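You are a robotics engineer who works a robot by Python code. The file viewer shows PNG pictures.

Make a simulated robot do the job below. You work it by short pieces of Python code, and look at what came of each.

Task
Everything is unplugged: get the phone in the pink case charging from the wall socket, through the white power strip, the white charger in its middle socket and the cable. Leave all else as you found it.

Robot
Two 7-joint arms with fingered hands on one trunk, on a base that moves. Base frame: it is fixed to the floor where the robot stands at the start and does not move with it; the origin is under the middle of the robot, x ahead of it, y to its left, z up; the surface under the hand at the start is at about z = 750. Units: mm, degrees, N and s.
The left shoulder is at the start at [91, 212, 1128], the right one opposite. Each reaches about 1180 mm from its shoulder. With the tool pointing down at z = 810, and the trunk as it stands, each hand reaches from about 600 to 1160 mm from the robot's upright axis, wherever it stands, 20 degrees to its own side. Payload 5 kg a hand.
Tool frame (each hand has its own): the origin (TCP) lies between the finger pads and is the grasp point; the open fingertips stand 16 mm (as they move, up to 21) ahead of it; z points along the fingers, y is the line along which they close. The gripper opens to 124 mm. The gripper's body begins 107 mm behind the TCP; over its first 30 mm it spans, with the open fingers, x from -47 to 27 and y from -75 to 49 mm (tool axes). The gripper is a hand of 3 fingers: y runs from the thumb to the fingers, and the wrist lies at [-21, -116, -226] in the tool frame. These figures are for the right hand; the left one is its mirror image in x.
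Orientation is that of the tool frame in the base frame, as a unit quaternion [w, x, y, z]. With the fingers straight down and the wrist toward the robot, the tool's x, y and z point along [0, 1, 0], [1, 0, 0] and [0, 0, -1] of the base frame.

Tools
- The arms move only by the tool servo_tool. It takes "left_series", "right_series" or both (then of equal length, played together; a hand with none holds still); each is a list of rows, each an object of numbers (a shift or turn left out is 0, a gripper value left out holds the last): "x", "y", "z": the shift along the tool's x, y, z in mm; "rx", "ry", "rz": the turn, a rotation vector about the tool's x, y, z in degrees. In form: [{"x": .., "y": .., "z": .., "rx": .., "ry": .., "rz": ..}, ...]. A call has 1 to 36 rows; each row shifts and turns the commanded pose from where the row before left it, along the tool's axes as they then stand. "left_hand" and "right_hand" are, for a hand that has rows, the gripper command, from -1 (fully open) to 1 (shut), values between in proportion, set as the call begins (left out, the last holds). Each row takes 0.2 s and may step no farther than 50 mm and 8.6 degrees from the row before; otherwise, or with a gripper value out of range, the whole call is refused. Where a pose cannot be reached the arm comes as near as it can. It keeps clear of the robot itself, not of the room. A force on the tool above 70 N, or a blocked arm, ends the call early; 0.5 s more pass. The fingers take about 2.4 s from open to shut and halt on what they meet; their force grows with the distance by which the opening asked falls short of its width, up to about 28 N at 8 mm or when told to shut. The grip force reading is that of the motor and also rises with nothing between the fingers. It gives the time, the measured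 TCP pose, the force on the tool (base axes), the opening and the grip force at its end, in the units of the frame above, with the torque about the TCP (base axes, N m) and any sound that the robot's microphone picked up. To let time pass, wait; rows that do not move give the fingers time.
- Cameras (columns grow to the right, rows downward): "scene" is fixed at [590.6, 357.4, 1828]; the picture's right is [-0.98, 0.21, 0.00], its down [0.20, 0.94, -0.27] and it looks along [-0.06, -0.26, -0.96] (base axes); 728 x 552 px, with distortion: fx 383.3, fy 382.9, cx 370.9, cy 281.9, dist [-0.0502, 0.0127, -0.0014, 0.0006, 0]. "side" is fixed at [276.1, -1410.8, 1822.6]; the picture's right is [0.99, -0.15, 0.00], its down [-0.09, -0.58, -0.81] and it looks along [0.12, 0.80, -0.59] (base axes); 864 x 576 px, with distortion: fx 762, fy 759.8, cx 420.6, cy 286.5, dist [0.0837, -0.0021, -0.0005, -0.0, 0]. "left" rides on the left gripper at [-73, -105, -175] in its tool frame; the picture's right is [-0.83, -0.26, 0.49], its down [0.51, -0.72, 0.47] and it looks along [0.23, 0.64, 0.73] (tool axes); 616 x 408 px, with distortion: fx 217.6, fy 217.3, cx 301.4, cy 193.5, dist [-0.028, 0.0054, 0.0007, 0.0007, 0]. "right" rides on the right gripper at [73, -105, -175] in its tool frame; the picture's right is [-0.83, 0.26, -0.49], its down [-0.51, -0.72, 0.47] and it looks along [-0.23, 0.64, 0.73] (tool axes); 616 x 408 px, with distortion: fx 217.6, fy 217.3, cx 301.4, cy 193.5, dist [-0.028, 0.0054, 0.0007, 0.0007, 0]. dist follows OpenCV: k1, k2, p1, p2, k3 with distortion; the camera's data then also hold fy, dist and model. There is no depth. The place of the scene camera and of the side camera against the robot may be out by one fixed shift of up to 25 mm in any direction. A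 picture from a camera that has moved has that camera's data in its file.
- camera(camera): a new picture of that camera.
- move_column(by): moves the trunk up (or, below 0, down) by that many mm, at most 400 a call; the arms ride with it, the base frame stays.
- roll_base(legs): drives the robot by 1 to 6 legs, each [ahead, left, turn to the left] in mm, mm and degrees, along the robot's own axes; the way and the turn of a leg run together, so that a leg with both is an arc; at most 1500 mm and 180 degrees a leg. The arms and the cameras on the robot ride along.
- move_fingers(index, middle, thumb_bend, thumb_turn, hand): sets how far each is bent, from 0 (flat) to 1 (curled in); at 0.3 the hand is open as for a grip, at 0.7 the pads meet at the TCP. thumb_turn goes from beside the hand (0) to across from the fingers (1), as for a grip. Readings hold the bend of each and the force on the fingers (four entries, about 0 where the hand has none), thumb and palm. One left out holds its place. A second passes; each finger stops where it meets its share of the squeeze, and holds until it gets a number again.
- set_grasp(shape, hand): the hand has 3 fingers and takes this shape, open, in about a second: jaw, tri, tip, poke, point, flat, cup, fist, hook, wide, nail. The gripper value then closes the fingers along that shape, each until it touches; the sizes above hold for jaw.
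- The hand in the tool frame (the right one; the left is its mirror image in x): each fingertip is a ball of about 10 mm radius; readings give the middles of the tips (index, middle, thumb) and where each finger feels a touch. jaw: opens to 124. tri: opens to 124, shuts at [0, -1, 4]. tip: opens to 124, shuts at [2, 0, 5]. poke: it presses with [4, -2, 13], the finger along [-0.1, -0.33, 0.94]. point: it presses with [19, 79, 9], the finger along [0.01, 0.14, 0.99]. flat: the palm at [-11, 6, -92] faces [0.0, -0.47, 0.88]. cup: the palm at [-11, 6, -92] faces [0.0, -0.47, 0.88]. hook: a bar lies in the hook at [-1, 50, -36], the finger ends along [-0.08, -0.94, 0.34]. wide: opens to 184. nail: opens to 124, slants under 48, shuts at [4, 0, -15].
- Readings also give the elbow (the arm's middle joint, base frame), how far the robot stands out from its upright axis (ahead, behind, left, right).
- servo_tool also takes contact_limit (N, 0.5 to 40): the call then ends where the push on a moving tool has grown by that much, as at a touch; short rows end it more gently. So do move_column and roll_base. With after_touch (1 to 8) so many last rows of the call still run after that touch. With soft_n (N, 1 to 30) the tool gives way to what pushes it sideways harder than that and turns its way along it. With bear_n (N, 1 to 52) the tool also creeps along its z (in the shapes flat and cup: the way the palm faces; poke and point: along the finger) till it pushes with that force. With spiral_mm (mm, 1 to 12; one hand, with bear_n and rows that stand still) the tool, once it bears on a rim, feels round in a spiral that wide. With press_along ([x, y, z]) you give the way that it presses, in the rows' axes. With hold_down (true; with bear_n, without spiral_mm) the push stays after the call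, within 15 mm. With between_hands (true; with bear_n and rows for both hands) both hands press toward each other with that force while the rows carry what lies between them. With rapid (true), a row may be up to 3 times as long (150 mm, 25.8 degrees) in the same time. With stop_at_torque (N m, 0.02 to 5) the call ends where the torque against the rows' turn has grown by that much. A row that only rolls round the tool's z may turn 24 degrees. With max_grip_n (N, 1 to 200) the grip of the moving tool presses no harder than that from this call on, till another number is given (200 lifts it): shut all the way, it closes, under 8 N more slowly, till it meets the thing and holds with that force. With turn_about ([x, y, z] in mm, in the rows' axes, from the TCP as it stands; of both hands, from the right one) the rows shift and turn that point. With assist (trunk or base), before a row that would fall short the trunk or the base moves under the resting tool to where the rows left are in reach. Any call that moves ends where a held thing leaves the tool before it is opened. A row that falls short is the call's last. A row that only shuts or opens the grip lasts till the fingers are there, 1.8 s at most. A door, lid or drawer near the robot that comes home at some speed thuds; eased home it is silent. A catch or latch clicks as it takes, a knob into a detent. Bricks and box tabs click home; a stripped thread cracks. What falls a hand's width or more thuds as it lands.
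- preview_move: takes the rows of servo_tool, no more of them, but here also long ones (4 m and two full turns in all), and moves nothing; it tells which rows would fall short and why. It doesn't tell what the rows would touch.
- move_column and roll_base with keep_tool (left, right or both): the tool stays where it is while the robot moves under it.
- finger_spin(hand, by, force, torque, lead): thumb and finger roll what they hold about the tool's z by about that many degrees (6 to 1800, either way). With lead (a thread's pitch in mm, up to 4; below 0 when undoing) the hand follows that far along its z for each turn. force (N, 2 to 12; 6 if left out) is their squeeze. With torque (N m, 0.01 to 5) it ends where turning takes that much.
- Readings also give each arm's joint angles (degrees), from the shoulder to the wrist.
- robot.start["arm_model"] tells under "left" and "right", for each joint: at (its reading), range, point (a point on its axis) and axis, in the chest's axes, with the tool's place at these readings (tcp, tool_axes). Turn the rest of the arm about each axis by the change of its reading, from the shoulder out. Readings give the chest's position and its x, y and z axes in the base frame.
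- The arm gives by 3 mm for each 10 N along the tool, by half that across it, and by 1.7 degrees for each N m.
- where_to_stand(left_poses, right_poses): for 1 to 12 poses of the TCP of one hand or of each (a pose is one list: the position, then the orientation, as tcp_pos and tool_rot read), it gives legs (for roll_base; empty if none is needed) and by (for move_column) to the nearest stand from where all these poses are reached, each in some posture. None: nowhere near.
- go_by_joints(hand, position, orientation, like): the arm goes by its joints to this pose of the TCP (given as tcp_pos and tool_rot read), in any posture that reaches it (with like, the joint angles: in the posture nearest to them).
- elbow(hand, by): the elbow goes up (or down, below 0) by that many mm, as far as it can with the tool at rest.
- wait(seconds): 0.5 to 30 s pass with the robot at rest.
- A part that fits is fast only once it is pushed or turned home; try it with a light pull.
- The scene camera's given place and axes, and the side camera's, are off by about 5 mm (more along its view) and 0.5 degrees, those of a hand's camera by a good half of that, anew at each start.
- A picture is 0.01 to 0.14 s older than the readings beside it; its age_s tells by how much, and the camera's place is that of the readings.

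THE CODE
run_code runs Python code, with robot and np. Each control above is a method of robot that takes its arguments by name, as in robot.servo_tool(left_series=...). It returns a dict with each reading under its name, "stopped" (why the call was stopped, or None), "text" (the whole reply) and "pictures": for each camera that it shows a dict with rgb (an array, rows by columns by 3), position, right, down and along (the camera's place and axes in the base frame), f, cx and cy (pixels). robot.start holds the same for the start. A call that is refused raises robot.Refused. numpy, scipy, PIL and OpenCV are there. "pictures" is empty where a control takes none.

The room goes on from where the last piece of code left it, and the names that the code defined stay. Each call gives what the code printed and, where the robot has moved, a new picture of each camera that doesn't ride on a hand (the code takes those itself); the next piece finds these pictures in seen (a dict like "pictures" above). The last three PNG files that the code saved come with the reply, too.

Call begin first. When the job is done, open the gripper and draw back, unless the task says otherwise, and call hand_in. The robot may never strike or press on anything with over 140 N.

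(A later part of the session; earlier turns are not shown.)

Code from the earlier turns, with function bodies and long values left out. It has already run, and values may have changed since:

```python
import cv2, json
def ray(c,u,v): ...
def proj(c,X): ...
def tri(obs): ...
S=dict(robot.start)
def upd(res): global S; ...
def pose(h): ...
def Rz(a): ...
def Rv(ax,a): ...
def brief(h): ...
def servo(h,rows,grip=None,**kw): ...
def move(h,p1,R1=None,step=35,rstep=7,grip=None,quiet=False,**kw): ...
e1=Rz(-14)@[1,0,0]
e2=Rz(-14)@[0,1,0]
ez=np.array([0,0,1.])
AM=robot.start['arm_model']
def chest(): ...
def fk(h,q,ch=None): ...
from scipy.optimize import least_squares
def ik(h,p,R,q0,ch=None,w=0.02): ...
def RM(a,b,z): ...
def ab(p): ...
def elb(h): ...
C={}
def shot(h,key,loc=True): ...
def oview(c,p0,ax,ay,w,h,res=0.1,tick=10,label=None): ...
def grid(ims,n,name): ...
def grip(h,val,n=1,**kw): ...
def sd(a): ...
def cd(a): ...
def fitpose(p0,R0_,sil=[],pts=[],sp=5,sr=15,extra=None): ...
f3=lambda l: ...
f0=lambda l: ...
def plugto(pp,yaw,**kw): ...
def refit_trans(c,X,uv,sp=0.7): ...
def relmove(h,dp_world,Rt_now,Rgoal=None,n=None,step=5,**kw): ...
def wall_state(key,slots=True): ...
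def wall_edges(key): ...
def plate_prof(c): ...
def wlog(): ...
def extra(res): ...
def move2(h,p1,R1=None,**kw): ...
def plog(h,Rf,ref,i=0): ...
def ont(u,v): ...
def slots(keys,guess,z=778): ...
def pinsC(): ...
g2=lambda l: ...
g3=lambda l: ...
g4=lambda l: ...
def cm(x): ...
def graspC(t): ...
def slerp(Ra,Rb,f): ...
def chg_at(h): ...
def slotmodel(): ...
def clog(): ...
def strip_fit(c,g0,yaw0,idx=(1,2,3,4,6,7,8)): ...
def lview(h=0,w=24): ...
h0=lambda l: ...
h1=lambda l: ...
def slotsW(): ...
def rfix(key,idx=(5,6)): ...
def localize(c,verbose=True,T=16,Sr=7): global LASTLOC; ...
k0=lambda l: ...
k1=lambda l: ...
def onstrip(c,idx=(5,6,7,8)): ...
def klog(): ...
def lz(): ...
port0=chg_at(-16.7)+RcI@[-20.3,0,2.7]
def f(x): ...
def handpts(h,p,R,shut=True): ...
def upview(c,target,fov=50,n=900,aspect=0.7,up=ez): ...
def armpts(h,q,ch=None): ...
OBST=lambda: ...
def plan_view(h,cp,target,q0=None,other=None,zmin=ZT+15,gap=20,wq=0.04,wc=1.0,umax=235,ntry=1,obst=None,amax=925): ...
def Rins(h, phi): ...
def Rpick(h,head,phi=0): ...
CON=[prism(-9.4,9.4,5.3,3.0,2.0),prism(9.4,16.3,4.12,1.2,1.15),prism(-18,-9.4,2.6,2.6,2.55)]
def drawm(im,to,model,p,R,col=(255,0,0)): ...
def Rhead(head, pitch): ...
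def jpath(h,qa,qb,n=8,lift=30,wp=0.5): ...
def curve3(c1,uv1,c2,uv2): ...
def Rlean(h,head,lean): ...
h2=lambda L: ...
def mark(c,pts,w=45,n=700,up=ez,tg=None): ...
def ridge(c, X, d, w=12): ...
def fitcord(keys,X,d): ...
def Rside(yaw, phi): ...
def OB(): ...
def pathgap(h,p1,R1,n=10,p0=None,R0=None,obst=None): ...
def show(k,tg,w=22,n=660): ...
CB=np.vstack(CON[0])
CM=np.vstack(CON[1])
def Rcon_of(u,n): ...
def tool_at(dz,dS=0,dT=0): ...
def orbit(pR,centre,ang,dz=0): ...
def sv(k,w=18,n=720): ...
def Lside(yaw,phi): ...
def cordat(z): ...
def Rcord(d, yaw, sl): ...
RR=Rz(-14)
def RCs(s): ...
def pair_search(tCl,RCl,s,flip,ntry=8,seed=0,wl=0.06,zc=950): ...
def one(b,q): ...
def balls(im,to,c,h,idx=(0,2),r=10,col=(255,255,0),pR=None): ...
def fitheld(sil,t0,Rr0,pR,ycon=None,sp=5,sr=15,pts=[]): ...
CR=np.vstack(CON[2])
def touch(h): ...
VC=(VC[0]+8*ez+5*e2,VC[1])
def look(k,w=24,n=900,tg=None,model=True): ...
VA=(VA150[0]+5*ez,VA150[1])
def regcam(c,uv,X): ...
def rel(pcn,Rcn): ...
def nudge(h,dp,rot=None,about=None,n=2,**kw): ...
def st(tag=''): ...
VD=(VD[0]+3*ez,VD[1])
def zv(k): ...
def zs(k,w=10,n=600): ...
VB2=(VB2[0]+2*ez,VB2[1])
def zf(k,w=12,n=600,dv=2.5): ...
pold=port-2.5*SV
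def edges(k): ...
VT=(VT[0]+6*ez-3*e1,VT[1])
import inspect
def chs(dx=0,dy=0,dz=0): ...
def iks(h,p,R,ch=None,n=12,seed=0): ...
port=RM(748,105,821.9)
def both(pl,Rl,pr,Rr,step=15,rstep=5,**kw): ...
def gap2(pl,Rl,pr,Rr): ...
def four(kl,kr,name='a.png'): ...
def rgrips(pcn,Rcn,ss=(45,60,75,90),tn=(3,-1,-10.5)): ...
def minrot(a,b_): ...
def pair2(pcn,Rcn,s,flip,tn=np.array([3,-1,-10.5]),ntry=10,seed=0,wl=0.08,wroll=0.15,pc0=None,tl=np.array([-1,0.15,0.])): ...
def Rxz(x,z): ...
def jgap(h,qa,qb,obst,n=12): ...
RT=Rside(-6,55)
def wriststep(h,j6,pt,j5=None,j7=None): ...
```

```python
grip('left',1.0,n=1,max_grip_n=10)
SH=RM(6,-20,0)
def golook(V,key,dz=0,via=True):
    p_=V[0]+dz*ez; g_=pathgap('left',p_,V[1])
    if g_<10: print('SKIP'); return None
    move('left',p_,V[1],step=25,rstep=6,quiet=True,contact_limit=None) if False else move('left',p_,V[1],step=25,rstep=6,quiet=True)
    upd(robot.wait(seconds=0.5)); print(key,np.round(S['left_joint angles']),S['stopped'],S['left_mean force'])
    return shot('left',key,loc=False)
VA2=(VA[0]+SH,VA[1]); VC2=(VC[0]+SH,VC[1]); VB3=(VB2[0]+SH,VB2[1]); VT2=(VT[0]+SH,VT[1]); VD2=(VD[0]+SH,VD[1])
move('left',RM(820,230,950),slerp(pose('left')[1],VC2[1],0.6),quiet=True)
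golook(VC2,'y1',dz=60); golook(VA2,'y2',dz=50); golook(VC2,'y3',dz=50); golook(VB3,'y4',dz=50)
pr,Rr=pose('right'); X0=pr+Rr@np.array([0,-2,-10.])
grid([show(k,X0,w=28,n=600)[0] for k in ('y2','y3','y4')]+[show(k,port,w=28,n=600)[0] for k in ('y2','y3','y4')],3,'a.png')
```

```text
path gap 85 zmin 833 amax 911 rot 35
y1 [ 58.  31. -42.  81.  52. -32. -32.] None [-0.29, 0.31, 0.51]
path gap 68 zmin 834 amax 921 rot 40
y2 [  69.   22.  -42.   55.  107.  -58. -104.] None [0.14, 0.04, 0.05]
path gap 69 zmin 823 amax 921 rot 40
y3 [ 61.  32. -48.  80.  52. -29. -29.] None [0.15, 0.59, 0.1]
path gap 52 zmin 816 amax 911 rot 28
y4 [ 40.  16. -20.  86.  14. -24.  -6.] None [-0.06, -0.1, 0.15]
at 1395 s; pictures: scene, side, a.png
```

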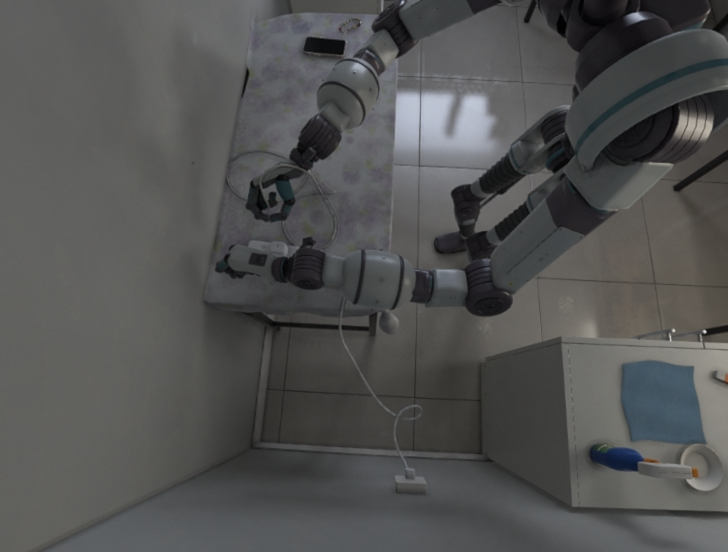

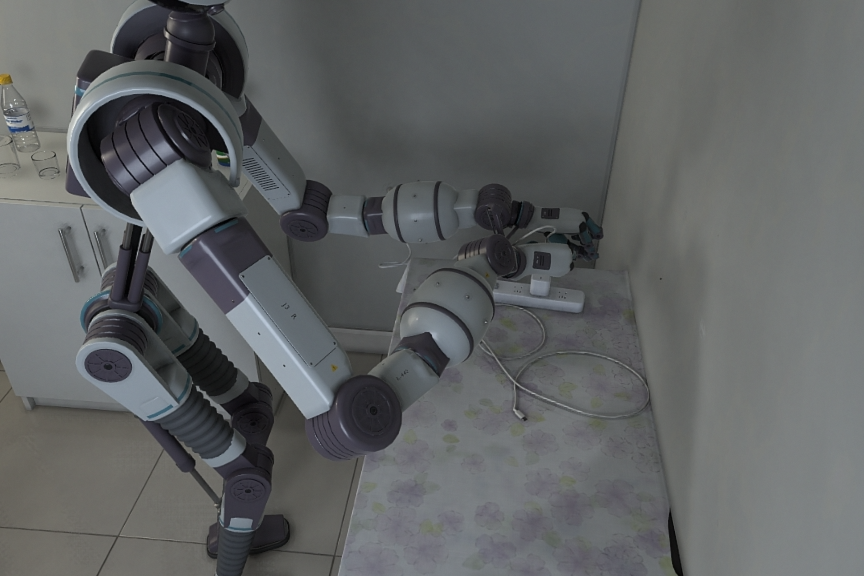

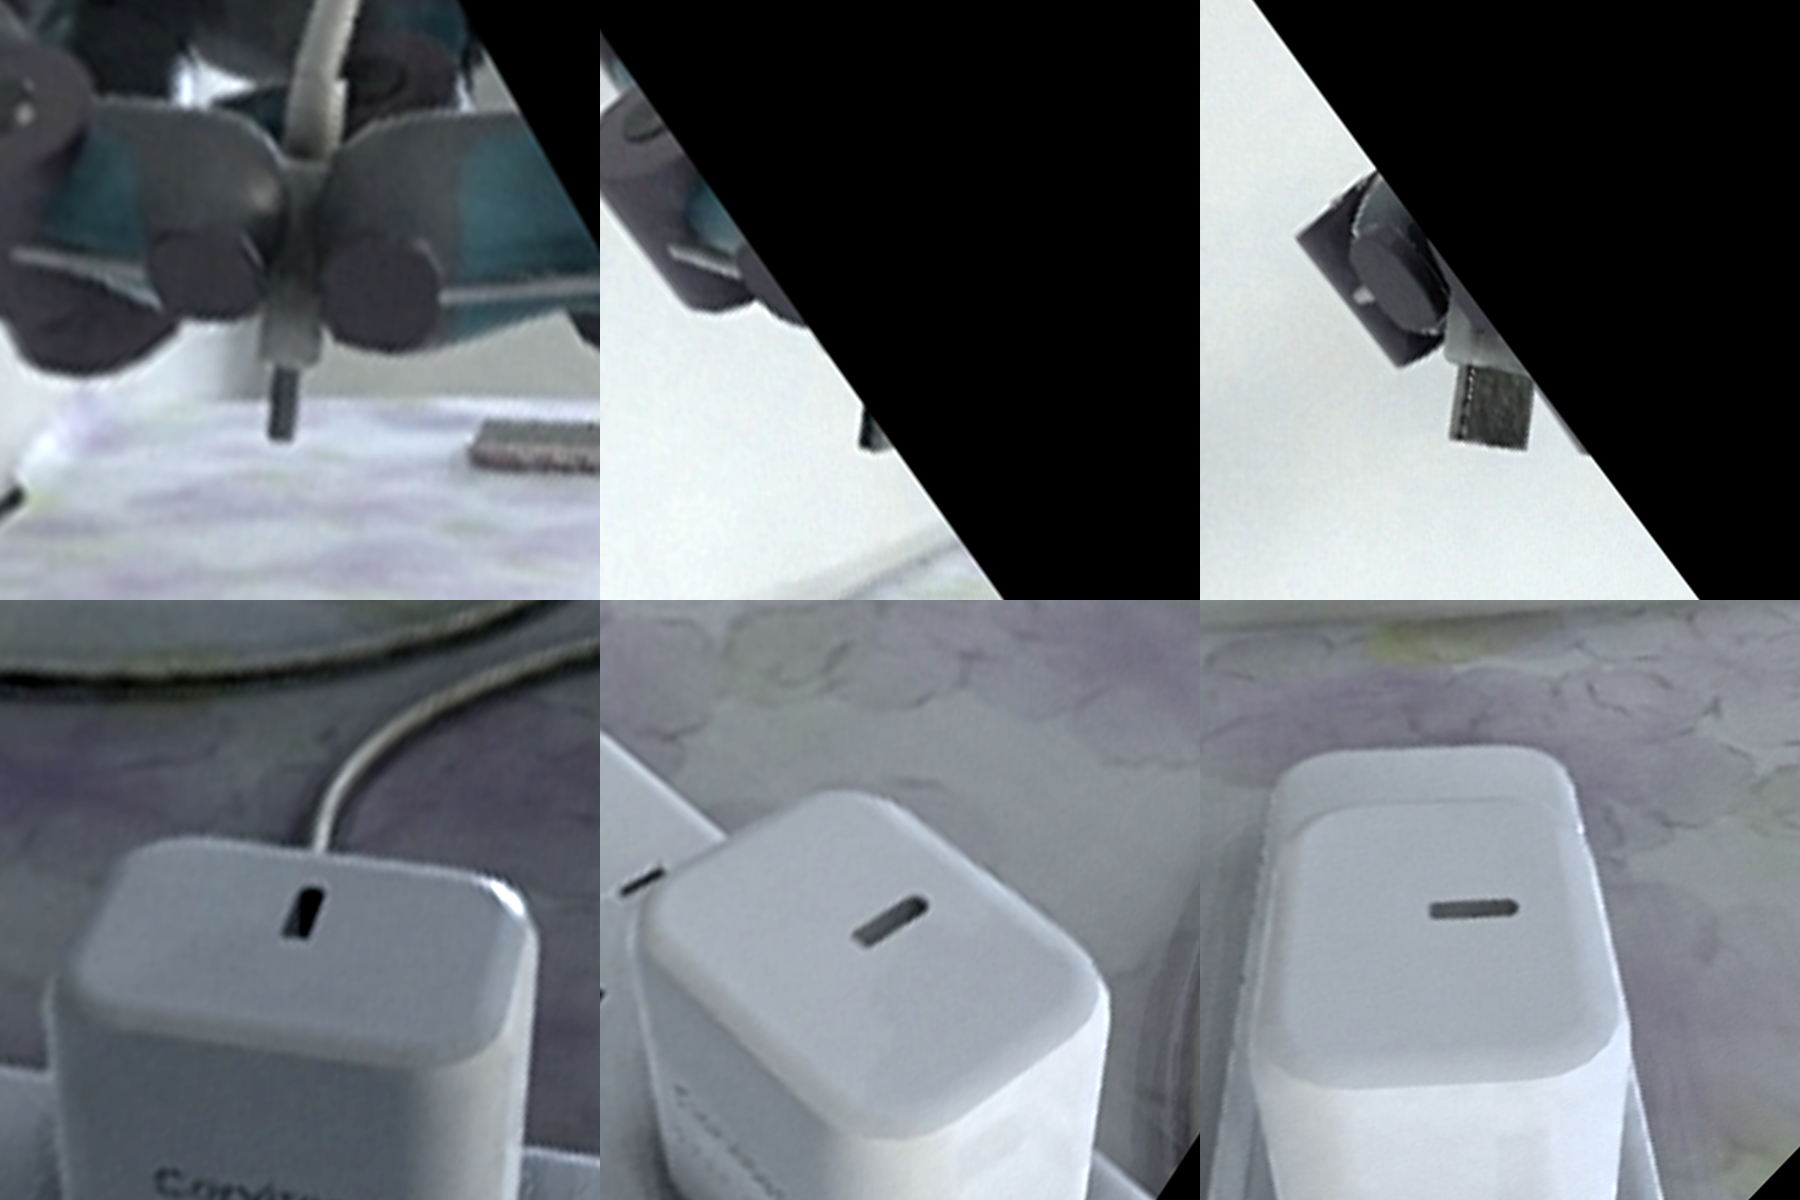

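```python
bs=[show(k,port,w=28,n=600)[2] for k in ('y2','y3','y4')]
Pp,e_=tri([(C['y2'],*one(bs[0],(304,313))),(C['y3'],*one(bs[1],(290,321))),(C['y4'],*one(bs[2],(274,309)))]); print(ab(Pp),e_)
port=Pp.copy()
golook(VT2,'y5',dz=25)
ims=[]
for k in ('y2','y3','y4','y5'):
    o_,d_=ray(C[k],*proj(C[k],port))
    ims.append(oview(C[k],port,-e2,-e1,22,22,res=0.04,tick=2,label=k))
grid(ims,2,'a.png')
```

```text
[747.15 107.54 821.96] [0.32 0.27 0.09]
path gap 15 zmin 798 amax 924 rot 16
y5 [ 43.   8. -13.  80.   8. -30.   4.] None [0.15, -0.27, 0.07]
at 1400 s; pictures: scene, side, a.png
```

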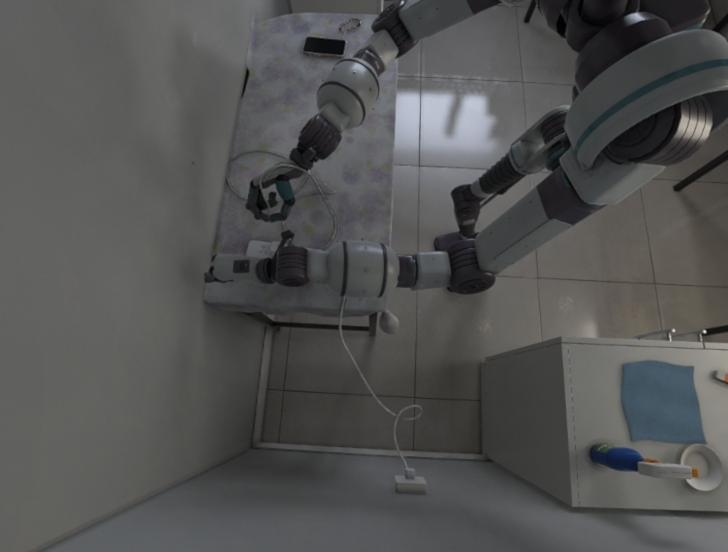

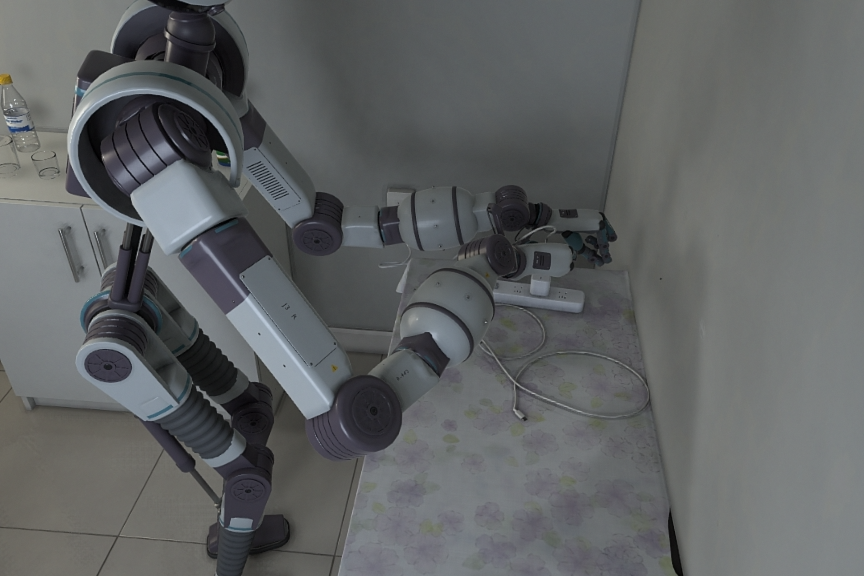

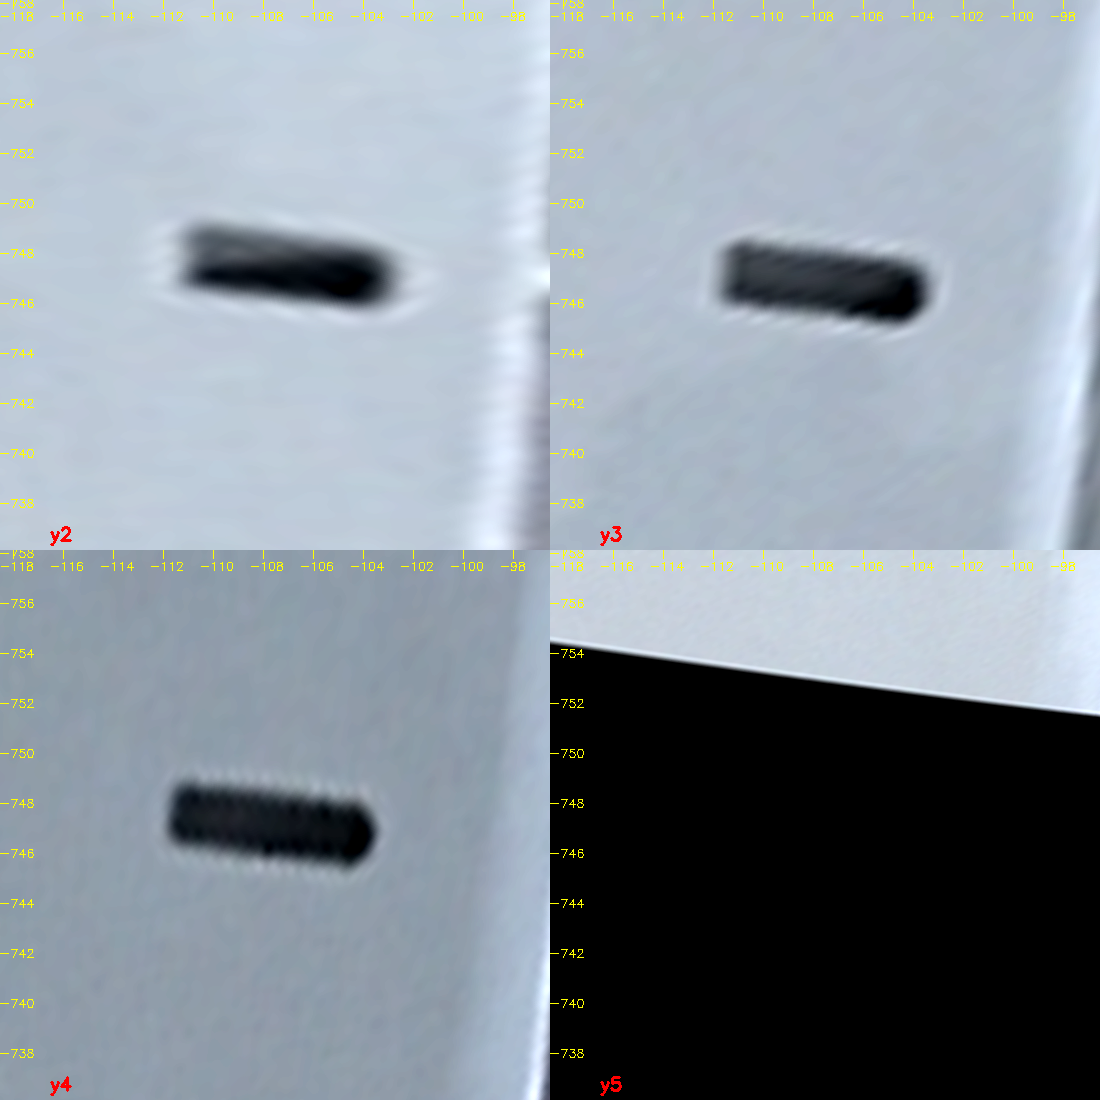

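```python
golook(VB3,'y6',dz=50)
SU=Rz(-6)@e1; SV=Rz(-6)@e2; cc=port-15*ez+3*SV
pR=pose('right'); X0=pR[0]+pR[1]@np.array([0,-2,-10.])
i1,t1_,b1=show('y2',X0,w=28,n=600); i2,t2_,b2=show('y4',X0,w=28,n=600)
tipX,e_=tri([(C['y2'],*one(b1,(281,440))),(C['y4'],*one(b2,(290,445)))]); print(ab(tipX),e_)
sil=[(C['y2'],CM,b1([(271,375),(268,435),(298,375),(294,435),(281,441)])),(C['y2'],CB,b1([(259,345),(320,345),(290,368)])),(C['y2'],CR,b1([(288,140),(340,140),(294,90),(347,90)])),
     (C['y4'],CM,b2([(257,372),(251,432),(333,385),(327,444),(270,443),(310,448)])),(C['y4'],CB,b2([(245,350),(250,305)]))]
pcn,Rcn=fitpose(tipX+16.3*ez,Rcon_of(-ez,-SU),sil,sr=15)
tCt=pR[1].T@(pcn-pR[0]); RCt=pR[1].T@Rcn; print(tCt,RCt); rel(pcn,Rcn)
ftm=(np.array(S['right_fingertips'][0])+np.array(S['right_fingertips'][2]))/2; print('ball line in plug frame',RCt.T@(ftm-tCt), RCt.T@(np.array([6.6,-2.6,-15.6])-tCt))
grid([balls(drawm(i1,t1_,CON,pcn,Rcn),t1_,C['y2'],'right',r=9),balls(drawm(i2,t2_,CON,pcn,Rcn),t2_,C['y4'],'right',r=9)],2,'a.png')
```

```text
path gap 15 zmin 799 amax 924 rot 16
y6 [ 41.  16. -22.  86.  13. -25.  -3.] None [-0.18, 0.2, 0.53]
[753.57  65.64 892.24] [0.04 0.04]
fit d [0.14 1.44 1.44] rot [-10.62   6.13  -4.92] sd [0.11 0.22 0.13 2.07 0.56 1.03] rms 0.6
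[  1.54  -1.62 -12.73] [[-0.75 -0.63 -0.2 ]
 [ 0.1   0.19 -0.98]
 [ 0.65 -0.76 -0.08]]
tip S 10.92 V -40.89 z 70.30 | tilt toS 5.6 toV 5.5 | yaw 10.4
ball line in plug frame [-6.15 -0.74  0.49] [-5.78 -1.18  0.19]
at 1404 s; pictures: scene, side, a.png
```

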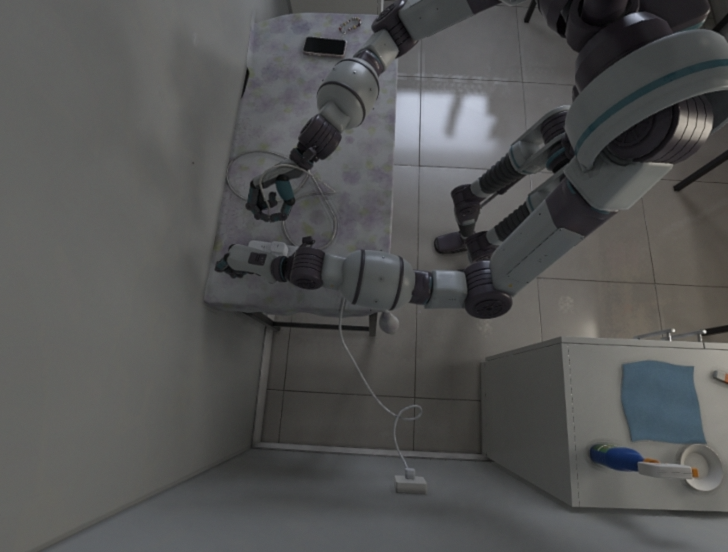

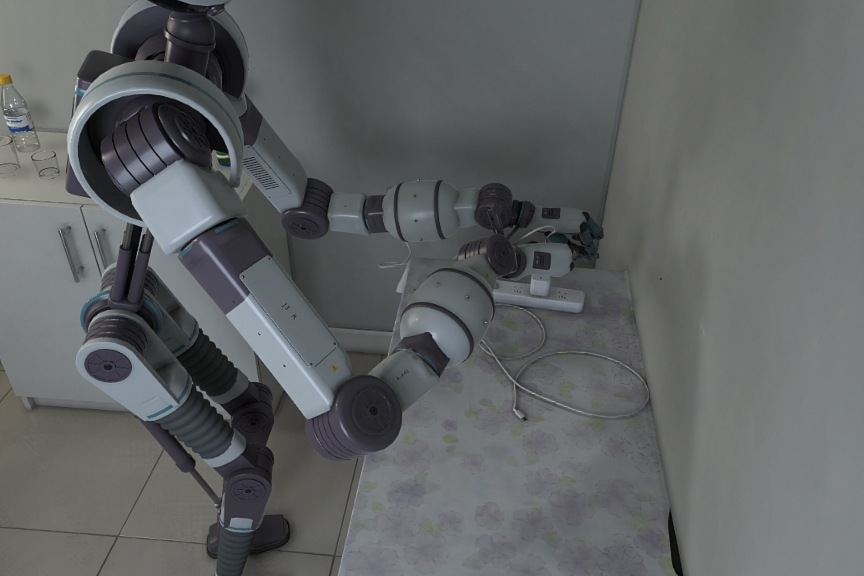

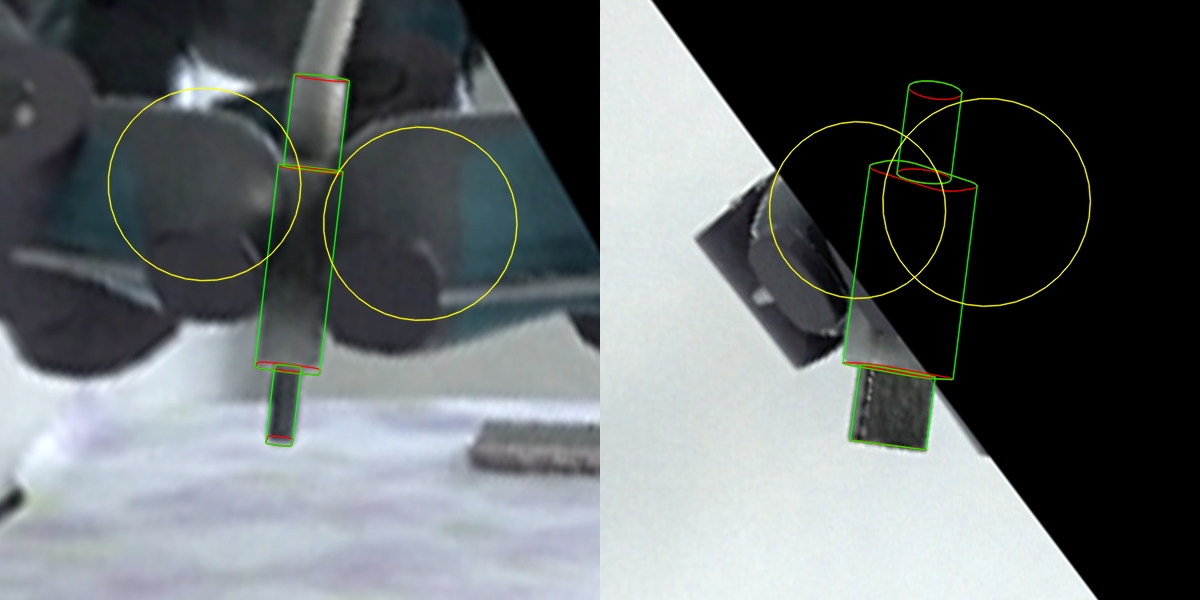

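```python
RPort=Rcon_of(-ez,-SU)
pH,RH=tool_at(25); print(ab(pH),RR.T@RH); q,e=ik('right',pH,RH,S['right_joint angles']); P_,r_=armpts('right',q)[2:]; print(q.round(),(P_[:,2]-r_).round())
pathgap('right',pH,RH,obst=(np.array([[0,0,0.]]),np.array([1.])))
move('right',pH,RH,step=6,rstep=2)
pH,RH=tool_at(7); move2('right',pH,RH,step=3)
upd(robot.wait(seconds=0.5)); print(touch('right'))
golook(VB3,'z1',dz=15); golook(VC2,'z2',dz=20); golook(VA2,'z3',dz=5)
grid([look(k,w=20,n=600,tg=port+10*ez)[1] for k in ('z1','z2','z3')],3,'a.png')
```

```text
[750.33 115.61 853.67] [[ 0.26  0.95  0.16]
 [ 0.6  -0.29  0.74]
 [ 0.75 -0.1  -0.65]]
[ 51.  23. -54. 101.   3. -59. 113.] [ 832.  856.  838.  859.  866.  882.  869.  888.  923.  948. 1013. 1004.
  927.  899.  895.  889.  870.]
path gap 12 zmin 832 amax 809 rot 13
right t 1408.2 p [755.8 -69.  852.6] y [ 0.85 -0.52 -0.1 ] z [ 0.34  0.68 -0.65] F [0.2, -0.3, -0.5] w 0.2 g 15.1 J [50.2, 22.7, -53.4, 100.8, 2.2, -58.1, 112.6] el [299.6, -521.7, 939.5] stop None
   err [-0.21  0.35 -1.07] 0.37
right t 1409.8 p [755.4 -68.3 836.5] y [ 0.86 -0.51 -0.1 ] z [ 0.33  0.69 -0.65] F [0.7, 0.0, -0.3] w 0.2 g 15.3 J [50.5, 23.1, -54.5, 99.4, 2.4, -56.3, 113.3] el [298.0, -521.2, 936.8] stop None
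   err [-0.61  1.05  0.83]
['right_touch: [[6.0, -0.2, -14.9], -, [6.2, -4.9, -15.5]]']
path gap 12 zmin 781 amax 890 rot 0
z1 [ 40.  16. -21.  83.  12. -21.  -4.] None [0.15, 0.24, -0.17]
path gap 12 zmin 780 amax 911 rot 28
z2 [ 64.  35. -58.  77.  52. -21. -23.] None [0.04, -0.32, 0.2]
path gap 54 zmin 794 amax 921 rot 40
z3 [  71.   22.  -51.   49.  117.  -54. -111.] None [0.08, 0.15, -0.25]
at 1418 s; pictures: scene, side, a.png
```

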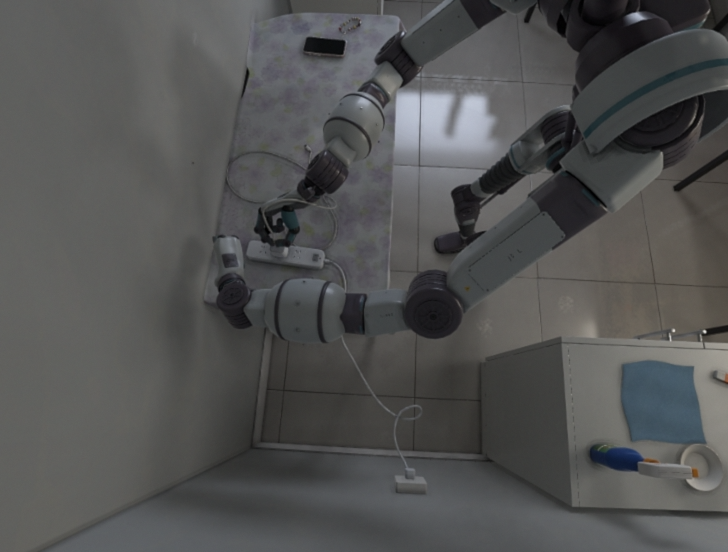

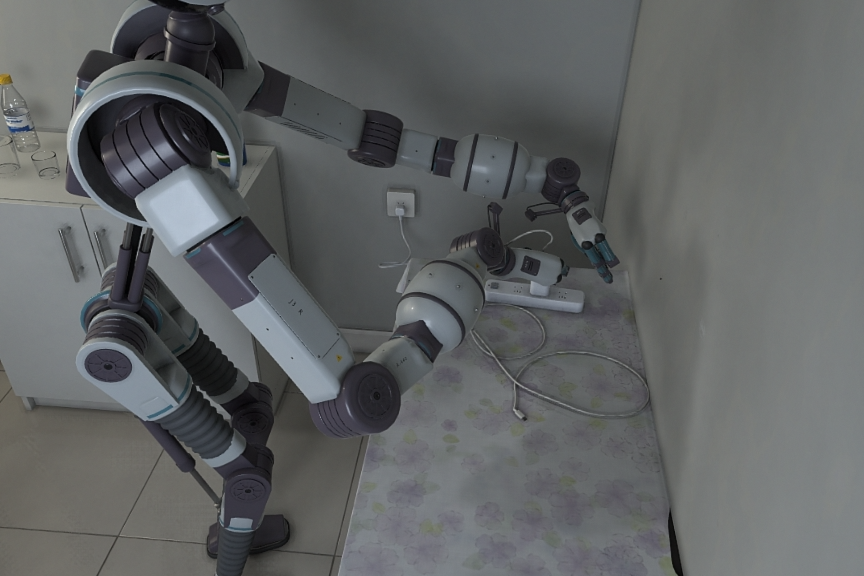

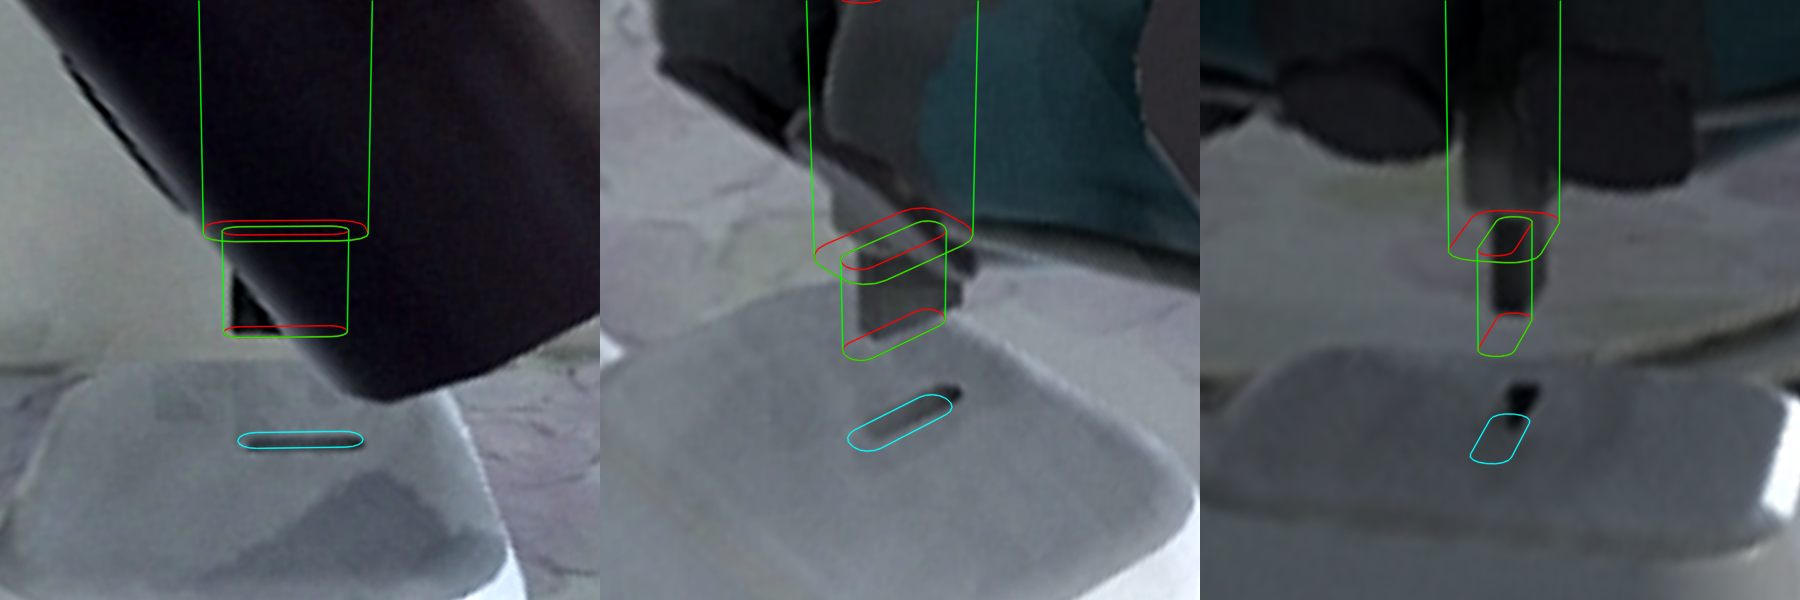

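```python
def zz(k,w=12,n=720,dz=5,g=0.7,tg=None):
    im,to,b_=upview(C[k],(port if tg is None else tg)+dz*ez,w,n=n,aspect=1.0); im=(255*(im/255.)**g).astype(np.uint8)
    for x in range(0,n,60): cv2.line(im,(x,n-12),(x,n),(255,255,0),1); cv2.line(im,(0,x),(12,x),(255,255,0),1)
    cv2.putText(im,k,(20,25),0,0.7,(255,255,0),1); return im,to,b_
nudge('right',-4.5*ez,n=3); upd(robot.wait(seconds=0.5))
shot('left','z4',loc=False)
golook(VC2,'z5',dz=15)
iA,tA,bA=zz('z4'); iC,tC_,bC=zz('z5'); grid([iA,iC],2,'a.png')
print(ab(C['z4']['position']),ab(C['z5']['position']))
```

```text
path gap 55 zmin 788 amax 921 rot 40
z5 [ 66.  35. -63.  76.  54. -19. -21.] None [-0.11, -0.25, -0.09]
[731.11 252.22 885.29] [676.62 183.59 890.8 ]
at 1425 s; pictures: scene, side, a.png
```

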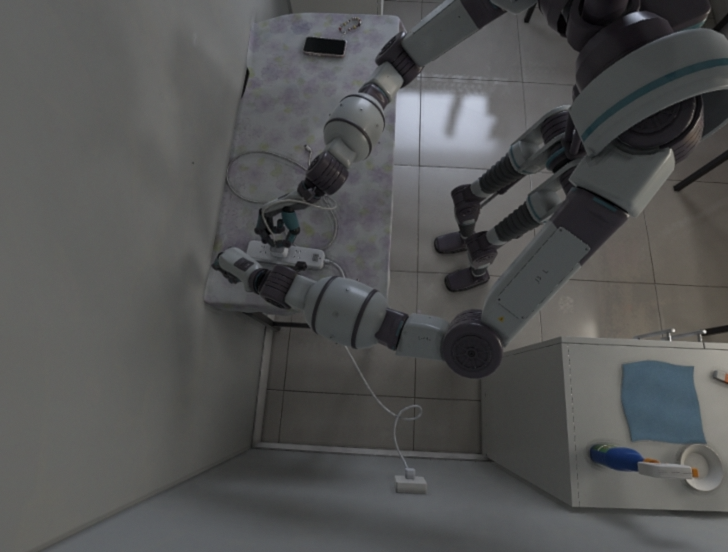

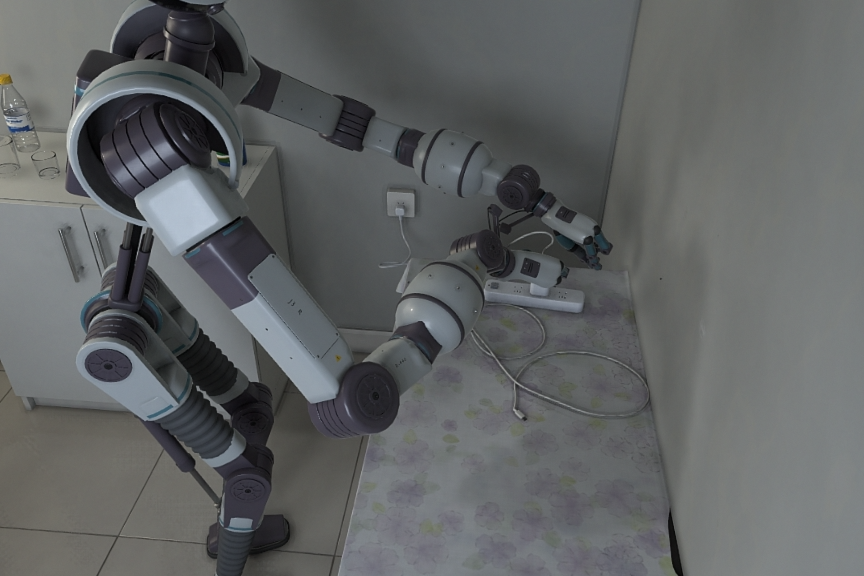

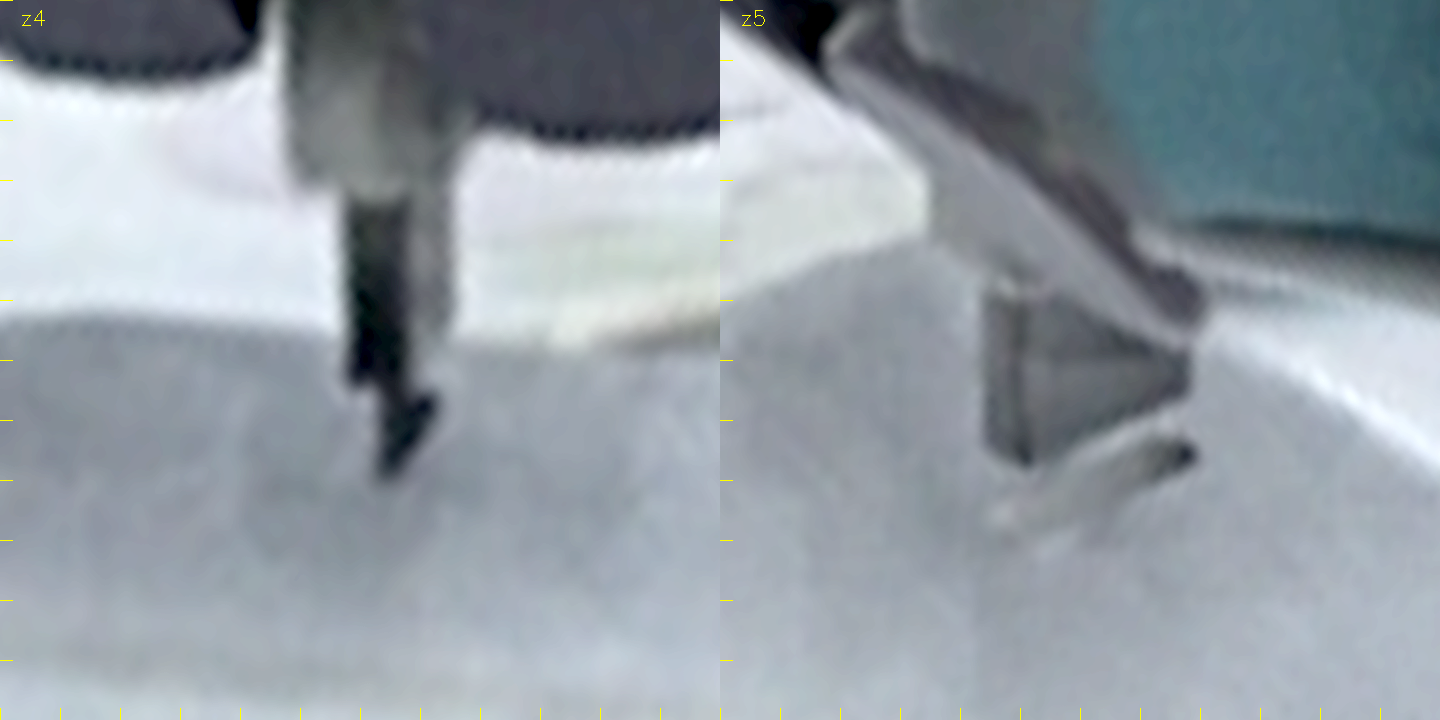

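```python
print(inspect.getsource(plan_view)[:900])
def plan_hold(cp,tip,ntry=10,wc=0.3,zt=45,seed=0):
    h='left'; ch=chest(); lo,hi=np.array(AM[h]['range']).T; q0=np.array(S['left_joint angles'],float)
    _,_,P2,r2=armpts('right',np.array(S['right_joint angles'])); P2=np.vstack([P2,[port-15*ez+3*SV]]); r2=np.r_[r2,28]
    c0=C['z5']; pl,Rl=pose('left'); ci=np.array([-73,-105,-175.]); ax=np.array([[-0.83,-0.26,0.49],[0.51,-0.72,0.47],[0.23,0.64,0.73]])
    def f(q):
        p,R,P,r=armpts(h,q,ch); y=ax@(R.T@(port+8*ez-p)-ci); u=301+217*y[0]/max(y[2],1); v=193+217*y[1]/max(y[2],1)
        D=np.linalg.norm(P[:,None]-P2[None],axis=2)-r[:,None]-r2[None]
        return np.r_[p+R@np.array([-2,-2,4.5])-tip,wc*(P[10]-cp),0.5*max(0,u-560),0.5*max(0,360-u),0.5*max(0,v-365),0.5*max(0,40-v),2*max(0,np.degrees(np.arccos(-R[2,2]))-zt),
                     np.maximum(0,12-D.min(1)),np.maximum(0,786-(P[1:,2]-r[1:])),np.maximum(0,P@e1+r-925),np.maximum(0,15-np.minimum(q-lo,hi-q)),0.03*(q-q0),max(0,q[5]+18)]
    rng=np.random.default_rng(seed); out=[]
    for i in range(ntry):
        qs=np.clip(q0+(rng.normal(size=7)*[10,10,20,10,45,30,45] if i else 0),lo+1,hi-1); s=least_squares(f,qs,bounds=(lo,hi),max_nfev=80); out.append((s.cost,s.x,s.fun))
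    out.sort(key=lambda a:a[0]); cost,q,fun=out[0]; p,R,P,r=armpts(h,q,ch); D=np.linalg.norm(P[:,None]-P2[None],axis=2)-r[:,None]-r2[None]
    d=P[10]-port; y=ax@(R.T@(port+8*ez-p)-ci)
    print('cost %.0f'%cost,'q',q.round(),'tcp',ab(p).round(),'z',(RR.T@R[:,2]).round(2),'y',(RR.T@R[:,1]).round(2),'cam d %.0f az %.0f el %.0f'%(np.linalg.norm(d),np.degrees(np.arctan2(-d@SU,d@SV)),np.degrees(np.arcsin(d[2]/np.linalg.norm(d)))),'uv',(np.array([301,193])+217*y[:2]/y[2]).round(),'gap %.0f'%D.min(),'amax %.0f'%(P@e1+r).max())
    return p,R,q
tipH=port+92*SU+3*SV; tipH[2]=779.55+9.5
HV={}
for az in (20,40,55):
    HV[az]=plan_hold(port+115*(cd(22)*(-sd(az)*SU+cd(az)*SV)+sd(22)*ez),tipH)
```

```text
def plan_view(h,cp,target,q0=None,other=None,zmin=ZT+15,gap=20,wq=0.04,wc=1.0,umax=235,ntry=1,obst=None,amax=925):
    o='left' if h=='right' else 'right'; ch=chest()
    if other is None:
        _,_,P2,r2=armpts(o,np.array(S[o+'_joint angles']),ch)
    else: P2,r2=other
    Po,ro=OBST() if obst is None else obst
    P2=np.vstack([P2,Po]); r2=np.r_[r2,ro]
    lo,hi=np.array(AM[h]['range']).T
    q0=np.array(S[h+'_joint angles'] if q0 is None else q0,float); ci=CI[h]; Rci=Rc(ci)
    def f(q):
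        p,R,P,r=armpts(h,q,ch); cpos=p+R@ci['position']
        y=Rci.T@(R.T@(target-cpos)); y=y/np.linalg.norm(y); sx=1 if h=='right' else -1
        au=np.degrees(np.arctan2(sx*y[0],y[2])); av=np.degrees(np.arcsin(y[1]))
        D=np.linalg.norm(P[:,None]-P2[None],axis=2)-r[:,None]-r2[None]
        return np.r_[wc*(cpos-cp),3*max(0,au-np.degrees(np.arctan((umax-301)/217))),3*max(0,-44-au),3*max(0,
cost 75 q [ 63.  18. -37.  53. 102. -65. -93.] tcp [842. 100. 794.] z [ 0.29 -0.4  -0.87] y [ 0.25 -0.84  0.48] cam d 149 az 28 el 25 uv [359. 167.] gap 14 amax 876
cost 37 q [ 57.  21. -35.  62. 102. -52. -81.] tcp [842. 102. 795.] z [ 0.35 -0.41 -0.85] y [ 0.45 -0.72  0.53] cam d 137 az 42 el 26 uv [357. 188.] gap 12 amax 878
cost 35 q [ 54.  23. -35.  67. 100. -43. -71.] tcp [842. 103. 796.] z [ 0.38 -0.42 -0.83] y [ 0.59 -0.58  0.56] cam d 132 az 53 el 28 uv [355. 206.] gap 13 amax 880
at 1425 s; pictures: none, as the robot has not moved
```

```python
pr,Rr=pose('right'); tipw=pr+Rr@(tCt+16.3*RCt[:,0])
nudge('right',0.45*SU-0.7*SV+1.0*ez,Rz(2)@Rv(SV,-2),about=tipw,n=3)
pH_,RH_,qH_=HV[40]
pathgap('left',pH_+30*ez,RH_)
move('left',pose('left')[0]+25*ez,quiet=True)
move2('left',pH_+25*ez,RH_,step=12,rstep=4)
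upd(robot.wait(seconds=0.5)); shot('left','z6',loc=False); shot('right','z6r',loc=False); four('z6','z6r'); grid([zz('z6')[0]],1,'b.png')
```

```text
path gap 12 zmin 788 amax 911 rot 32
left t 1430.8 p [ 841.4 -104.7  820.8] y [ 0.26 -0.81  0.53] z [ 0.24 -0.48 -0.85] F [0.2, -0.1, 0.3] w 0.0 g 10.1 J [66.5, 29.7, -56.8, 64.8, 121.5, -41.7, -83.0] el [377.4, 271.5, 1035.1] stop None
   err [-0.29  0.25  0.65]
at 1432 s; pictures: scene, side, a.png, b.png
```

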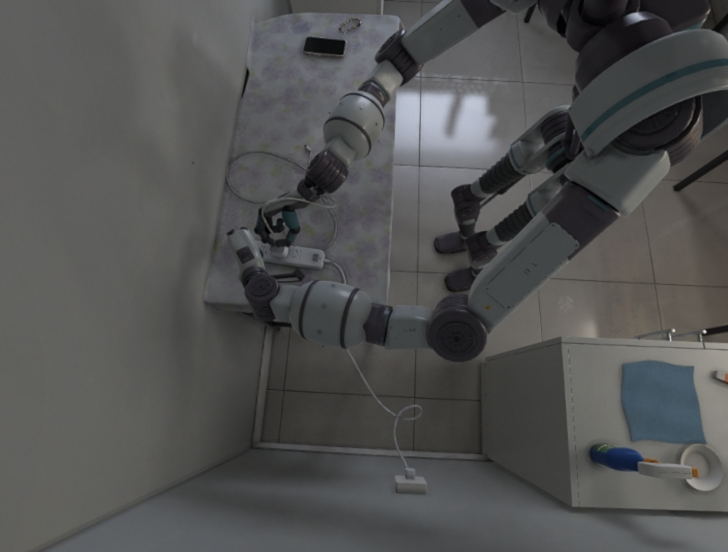

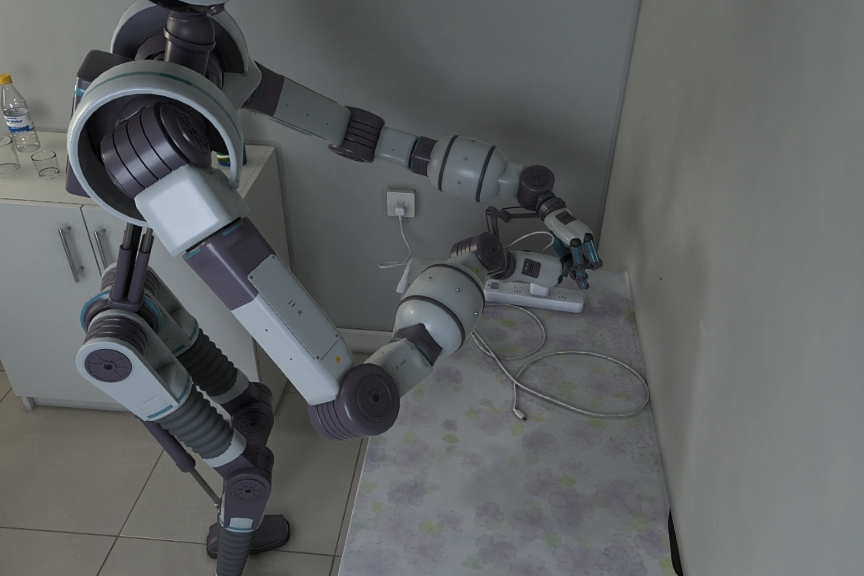

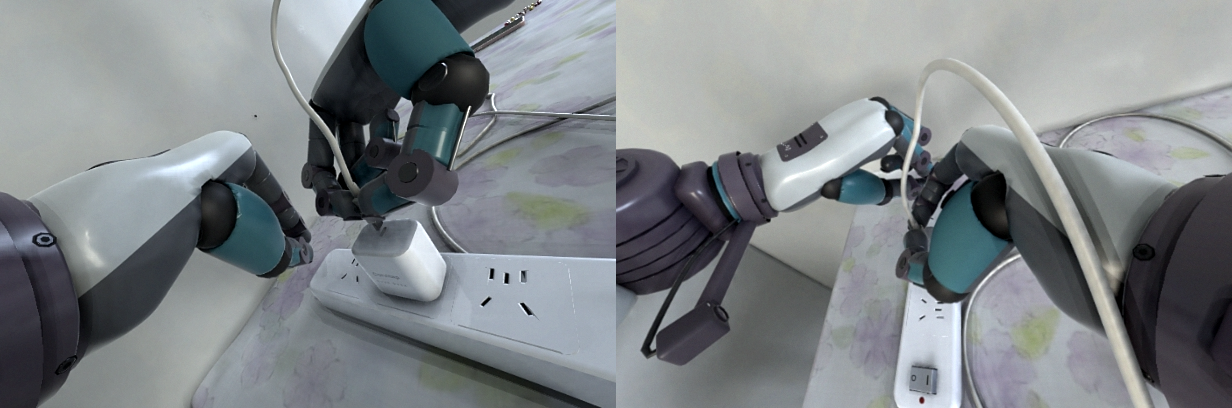

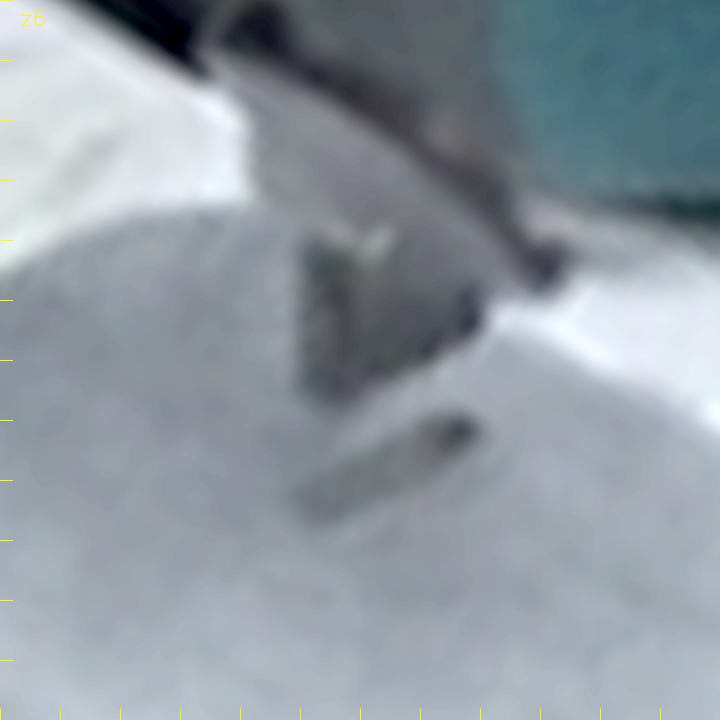

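```python
move('left',pH_-8*ez,RH_,step=3,contact_limit=3)
pl,Rl=pose('left')
res=servo('left',[{'x':0.0}]*6,bear_n=9,press_along=[float(v) for v in Rl.T@(-ez)],hold_down=True); brief('left'); print(touch('left'),S['left_finger forces'],S['left_fingertips'])
upd(robot.wait(seconds=0.5)); print(S['left_mean force'],ab(pose('left')[0]))
shot('left','z7',loc=False); shot('right','z7r',loc=False); four('z7','z7r'); grid([zz('z7')[0]],1,'b.png')
```

```text
left t 1436.2 p [ 841.6 -106.3  803.7] y [ 0.26 -0.81  0.53] z [ 0.24 -0.48 -0.85] F [-0.6, -0.2, 1.5] w 0.0 g 10.4 J [65.5, 28.4, -55.8, 62.7, 121.3, -42.4, -84.8] el [378.5, 263.5, 1030.5] stop stopped in row 9 (left hand): the force on the tool changed by as much as was asked; the commanded pose now lies on the row's line, as far along as the tool got
   err [-0.09 -1.35 16.55] 0.24
left t 1437.9 p [ 841.7 -104.1  801.2] y [ 0.26 -0.81  0.53] z [ 0.24 -0.48 -0.85] F [-1.2, 1.2, 9.6] w 0.0 g 10.1 J [65.2, 28.3, -55.5, 62.4, 121.3, -42.6, -85.2] el [376.2, 260.6, 1026.0] stop None
['left_touch: [-, -, [-2.0, -8.2, 12.0]]'] [0.1, 0.0, 0.0, 0.0, 15.2, 0.1] [[-4.2, 6.2, 5.3], [13.4, -3.8, -56.8], [0.8, -9.4, 4.1]]
[-0.25, 1.34, 8.83] [841.88 102.62 801.2 ]
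at 1439 s; pictures: scene, side, a.png, b.png
```

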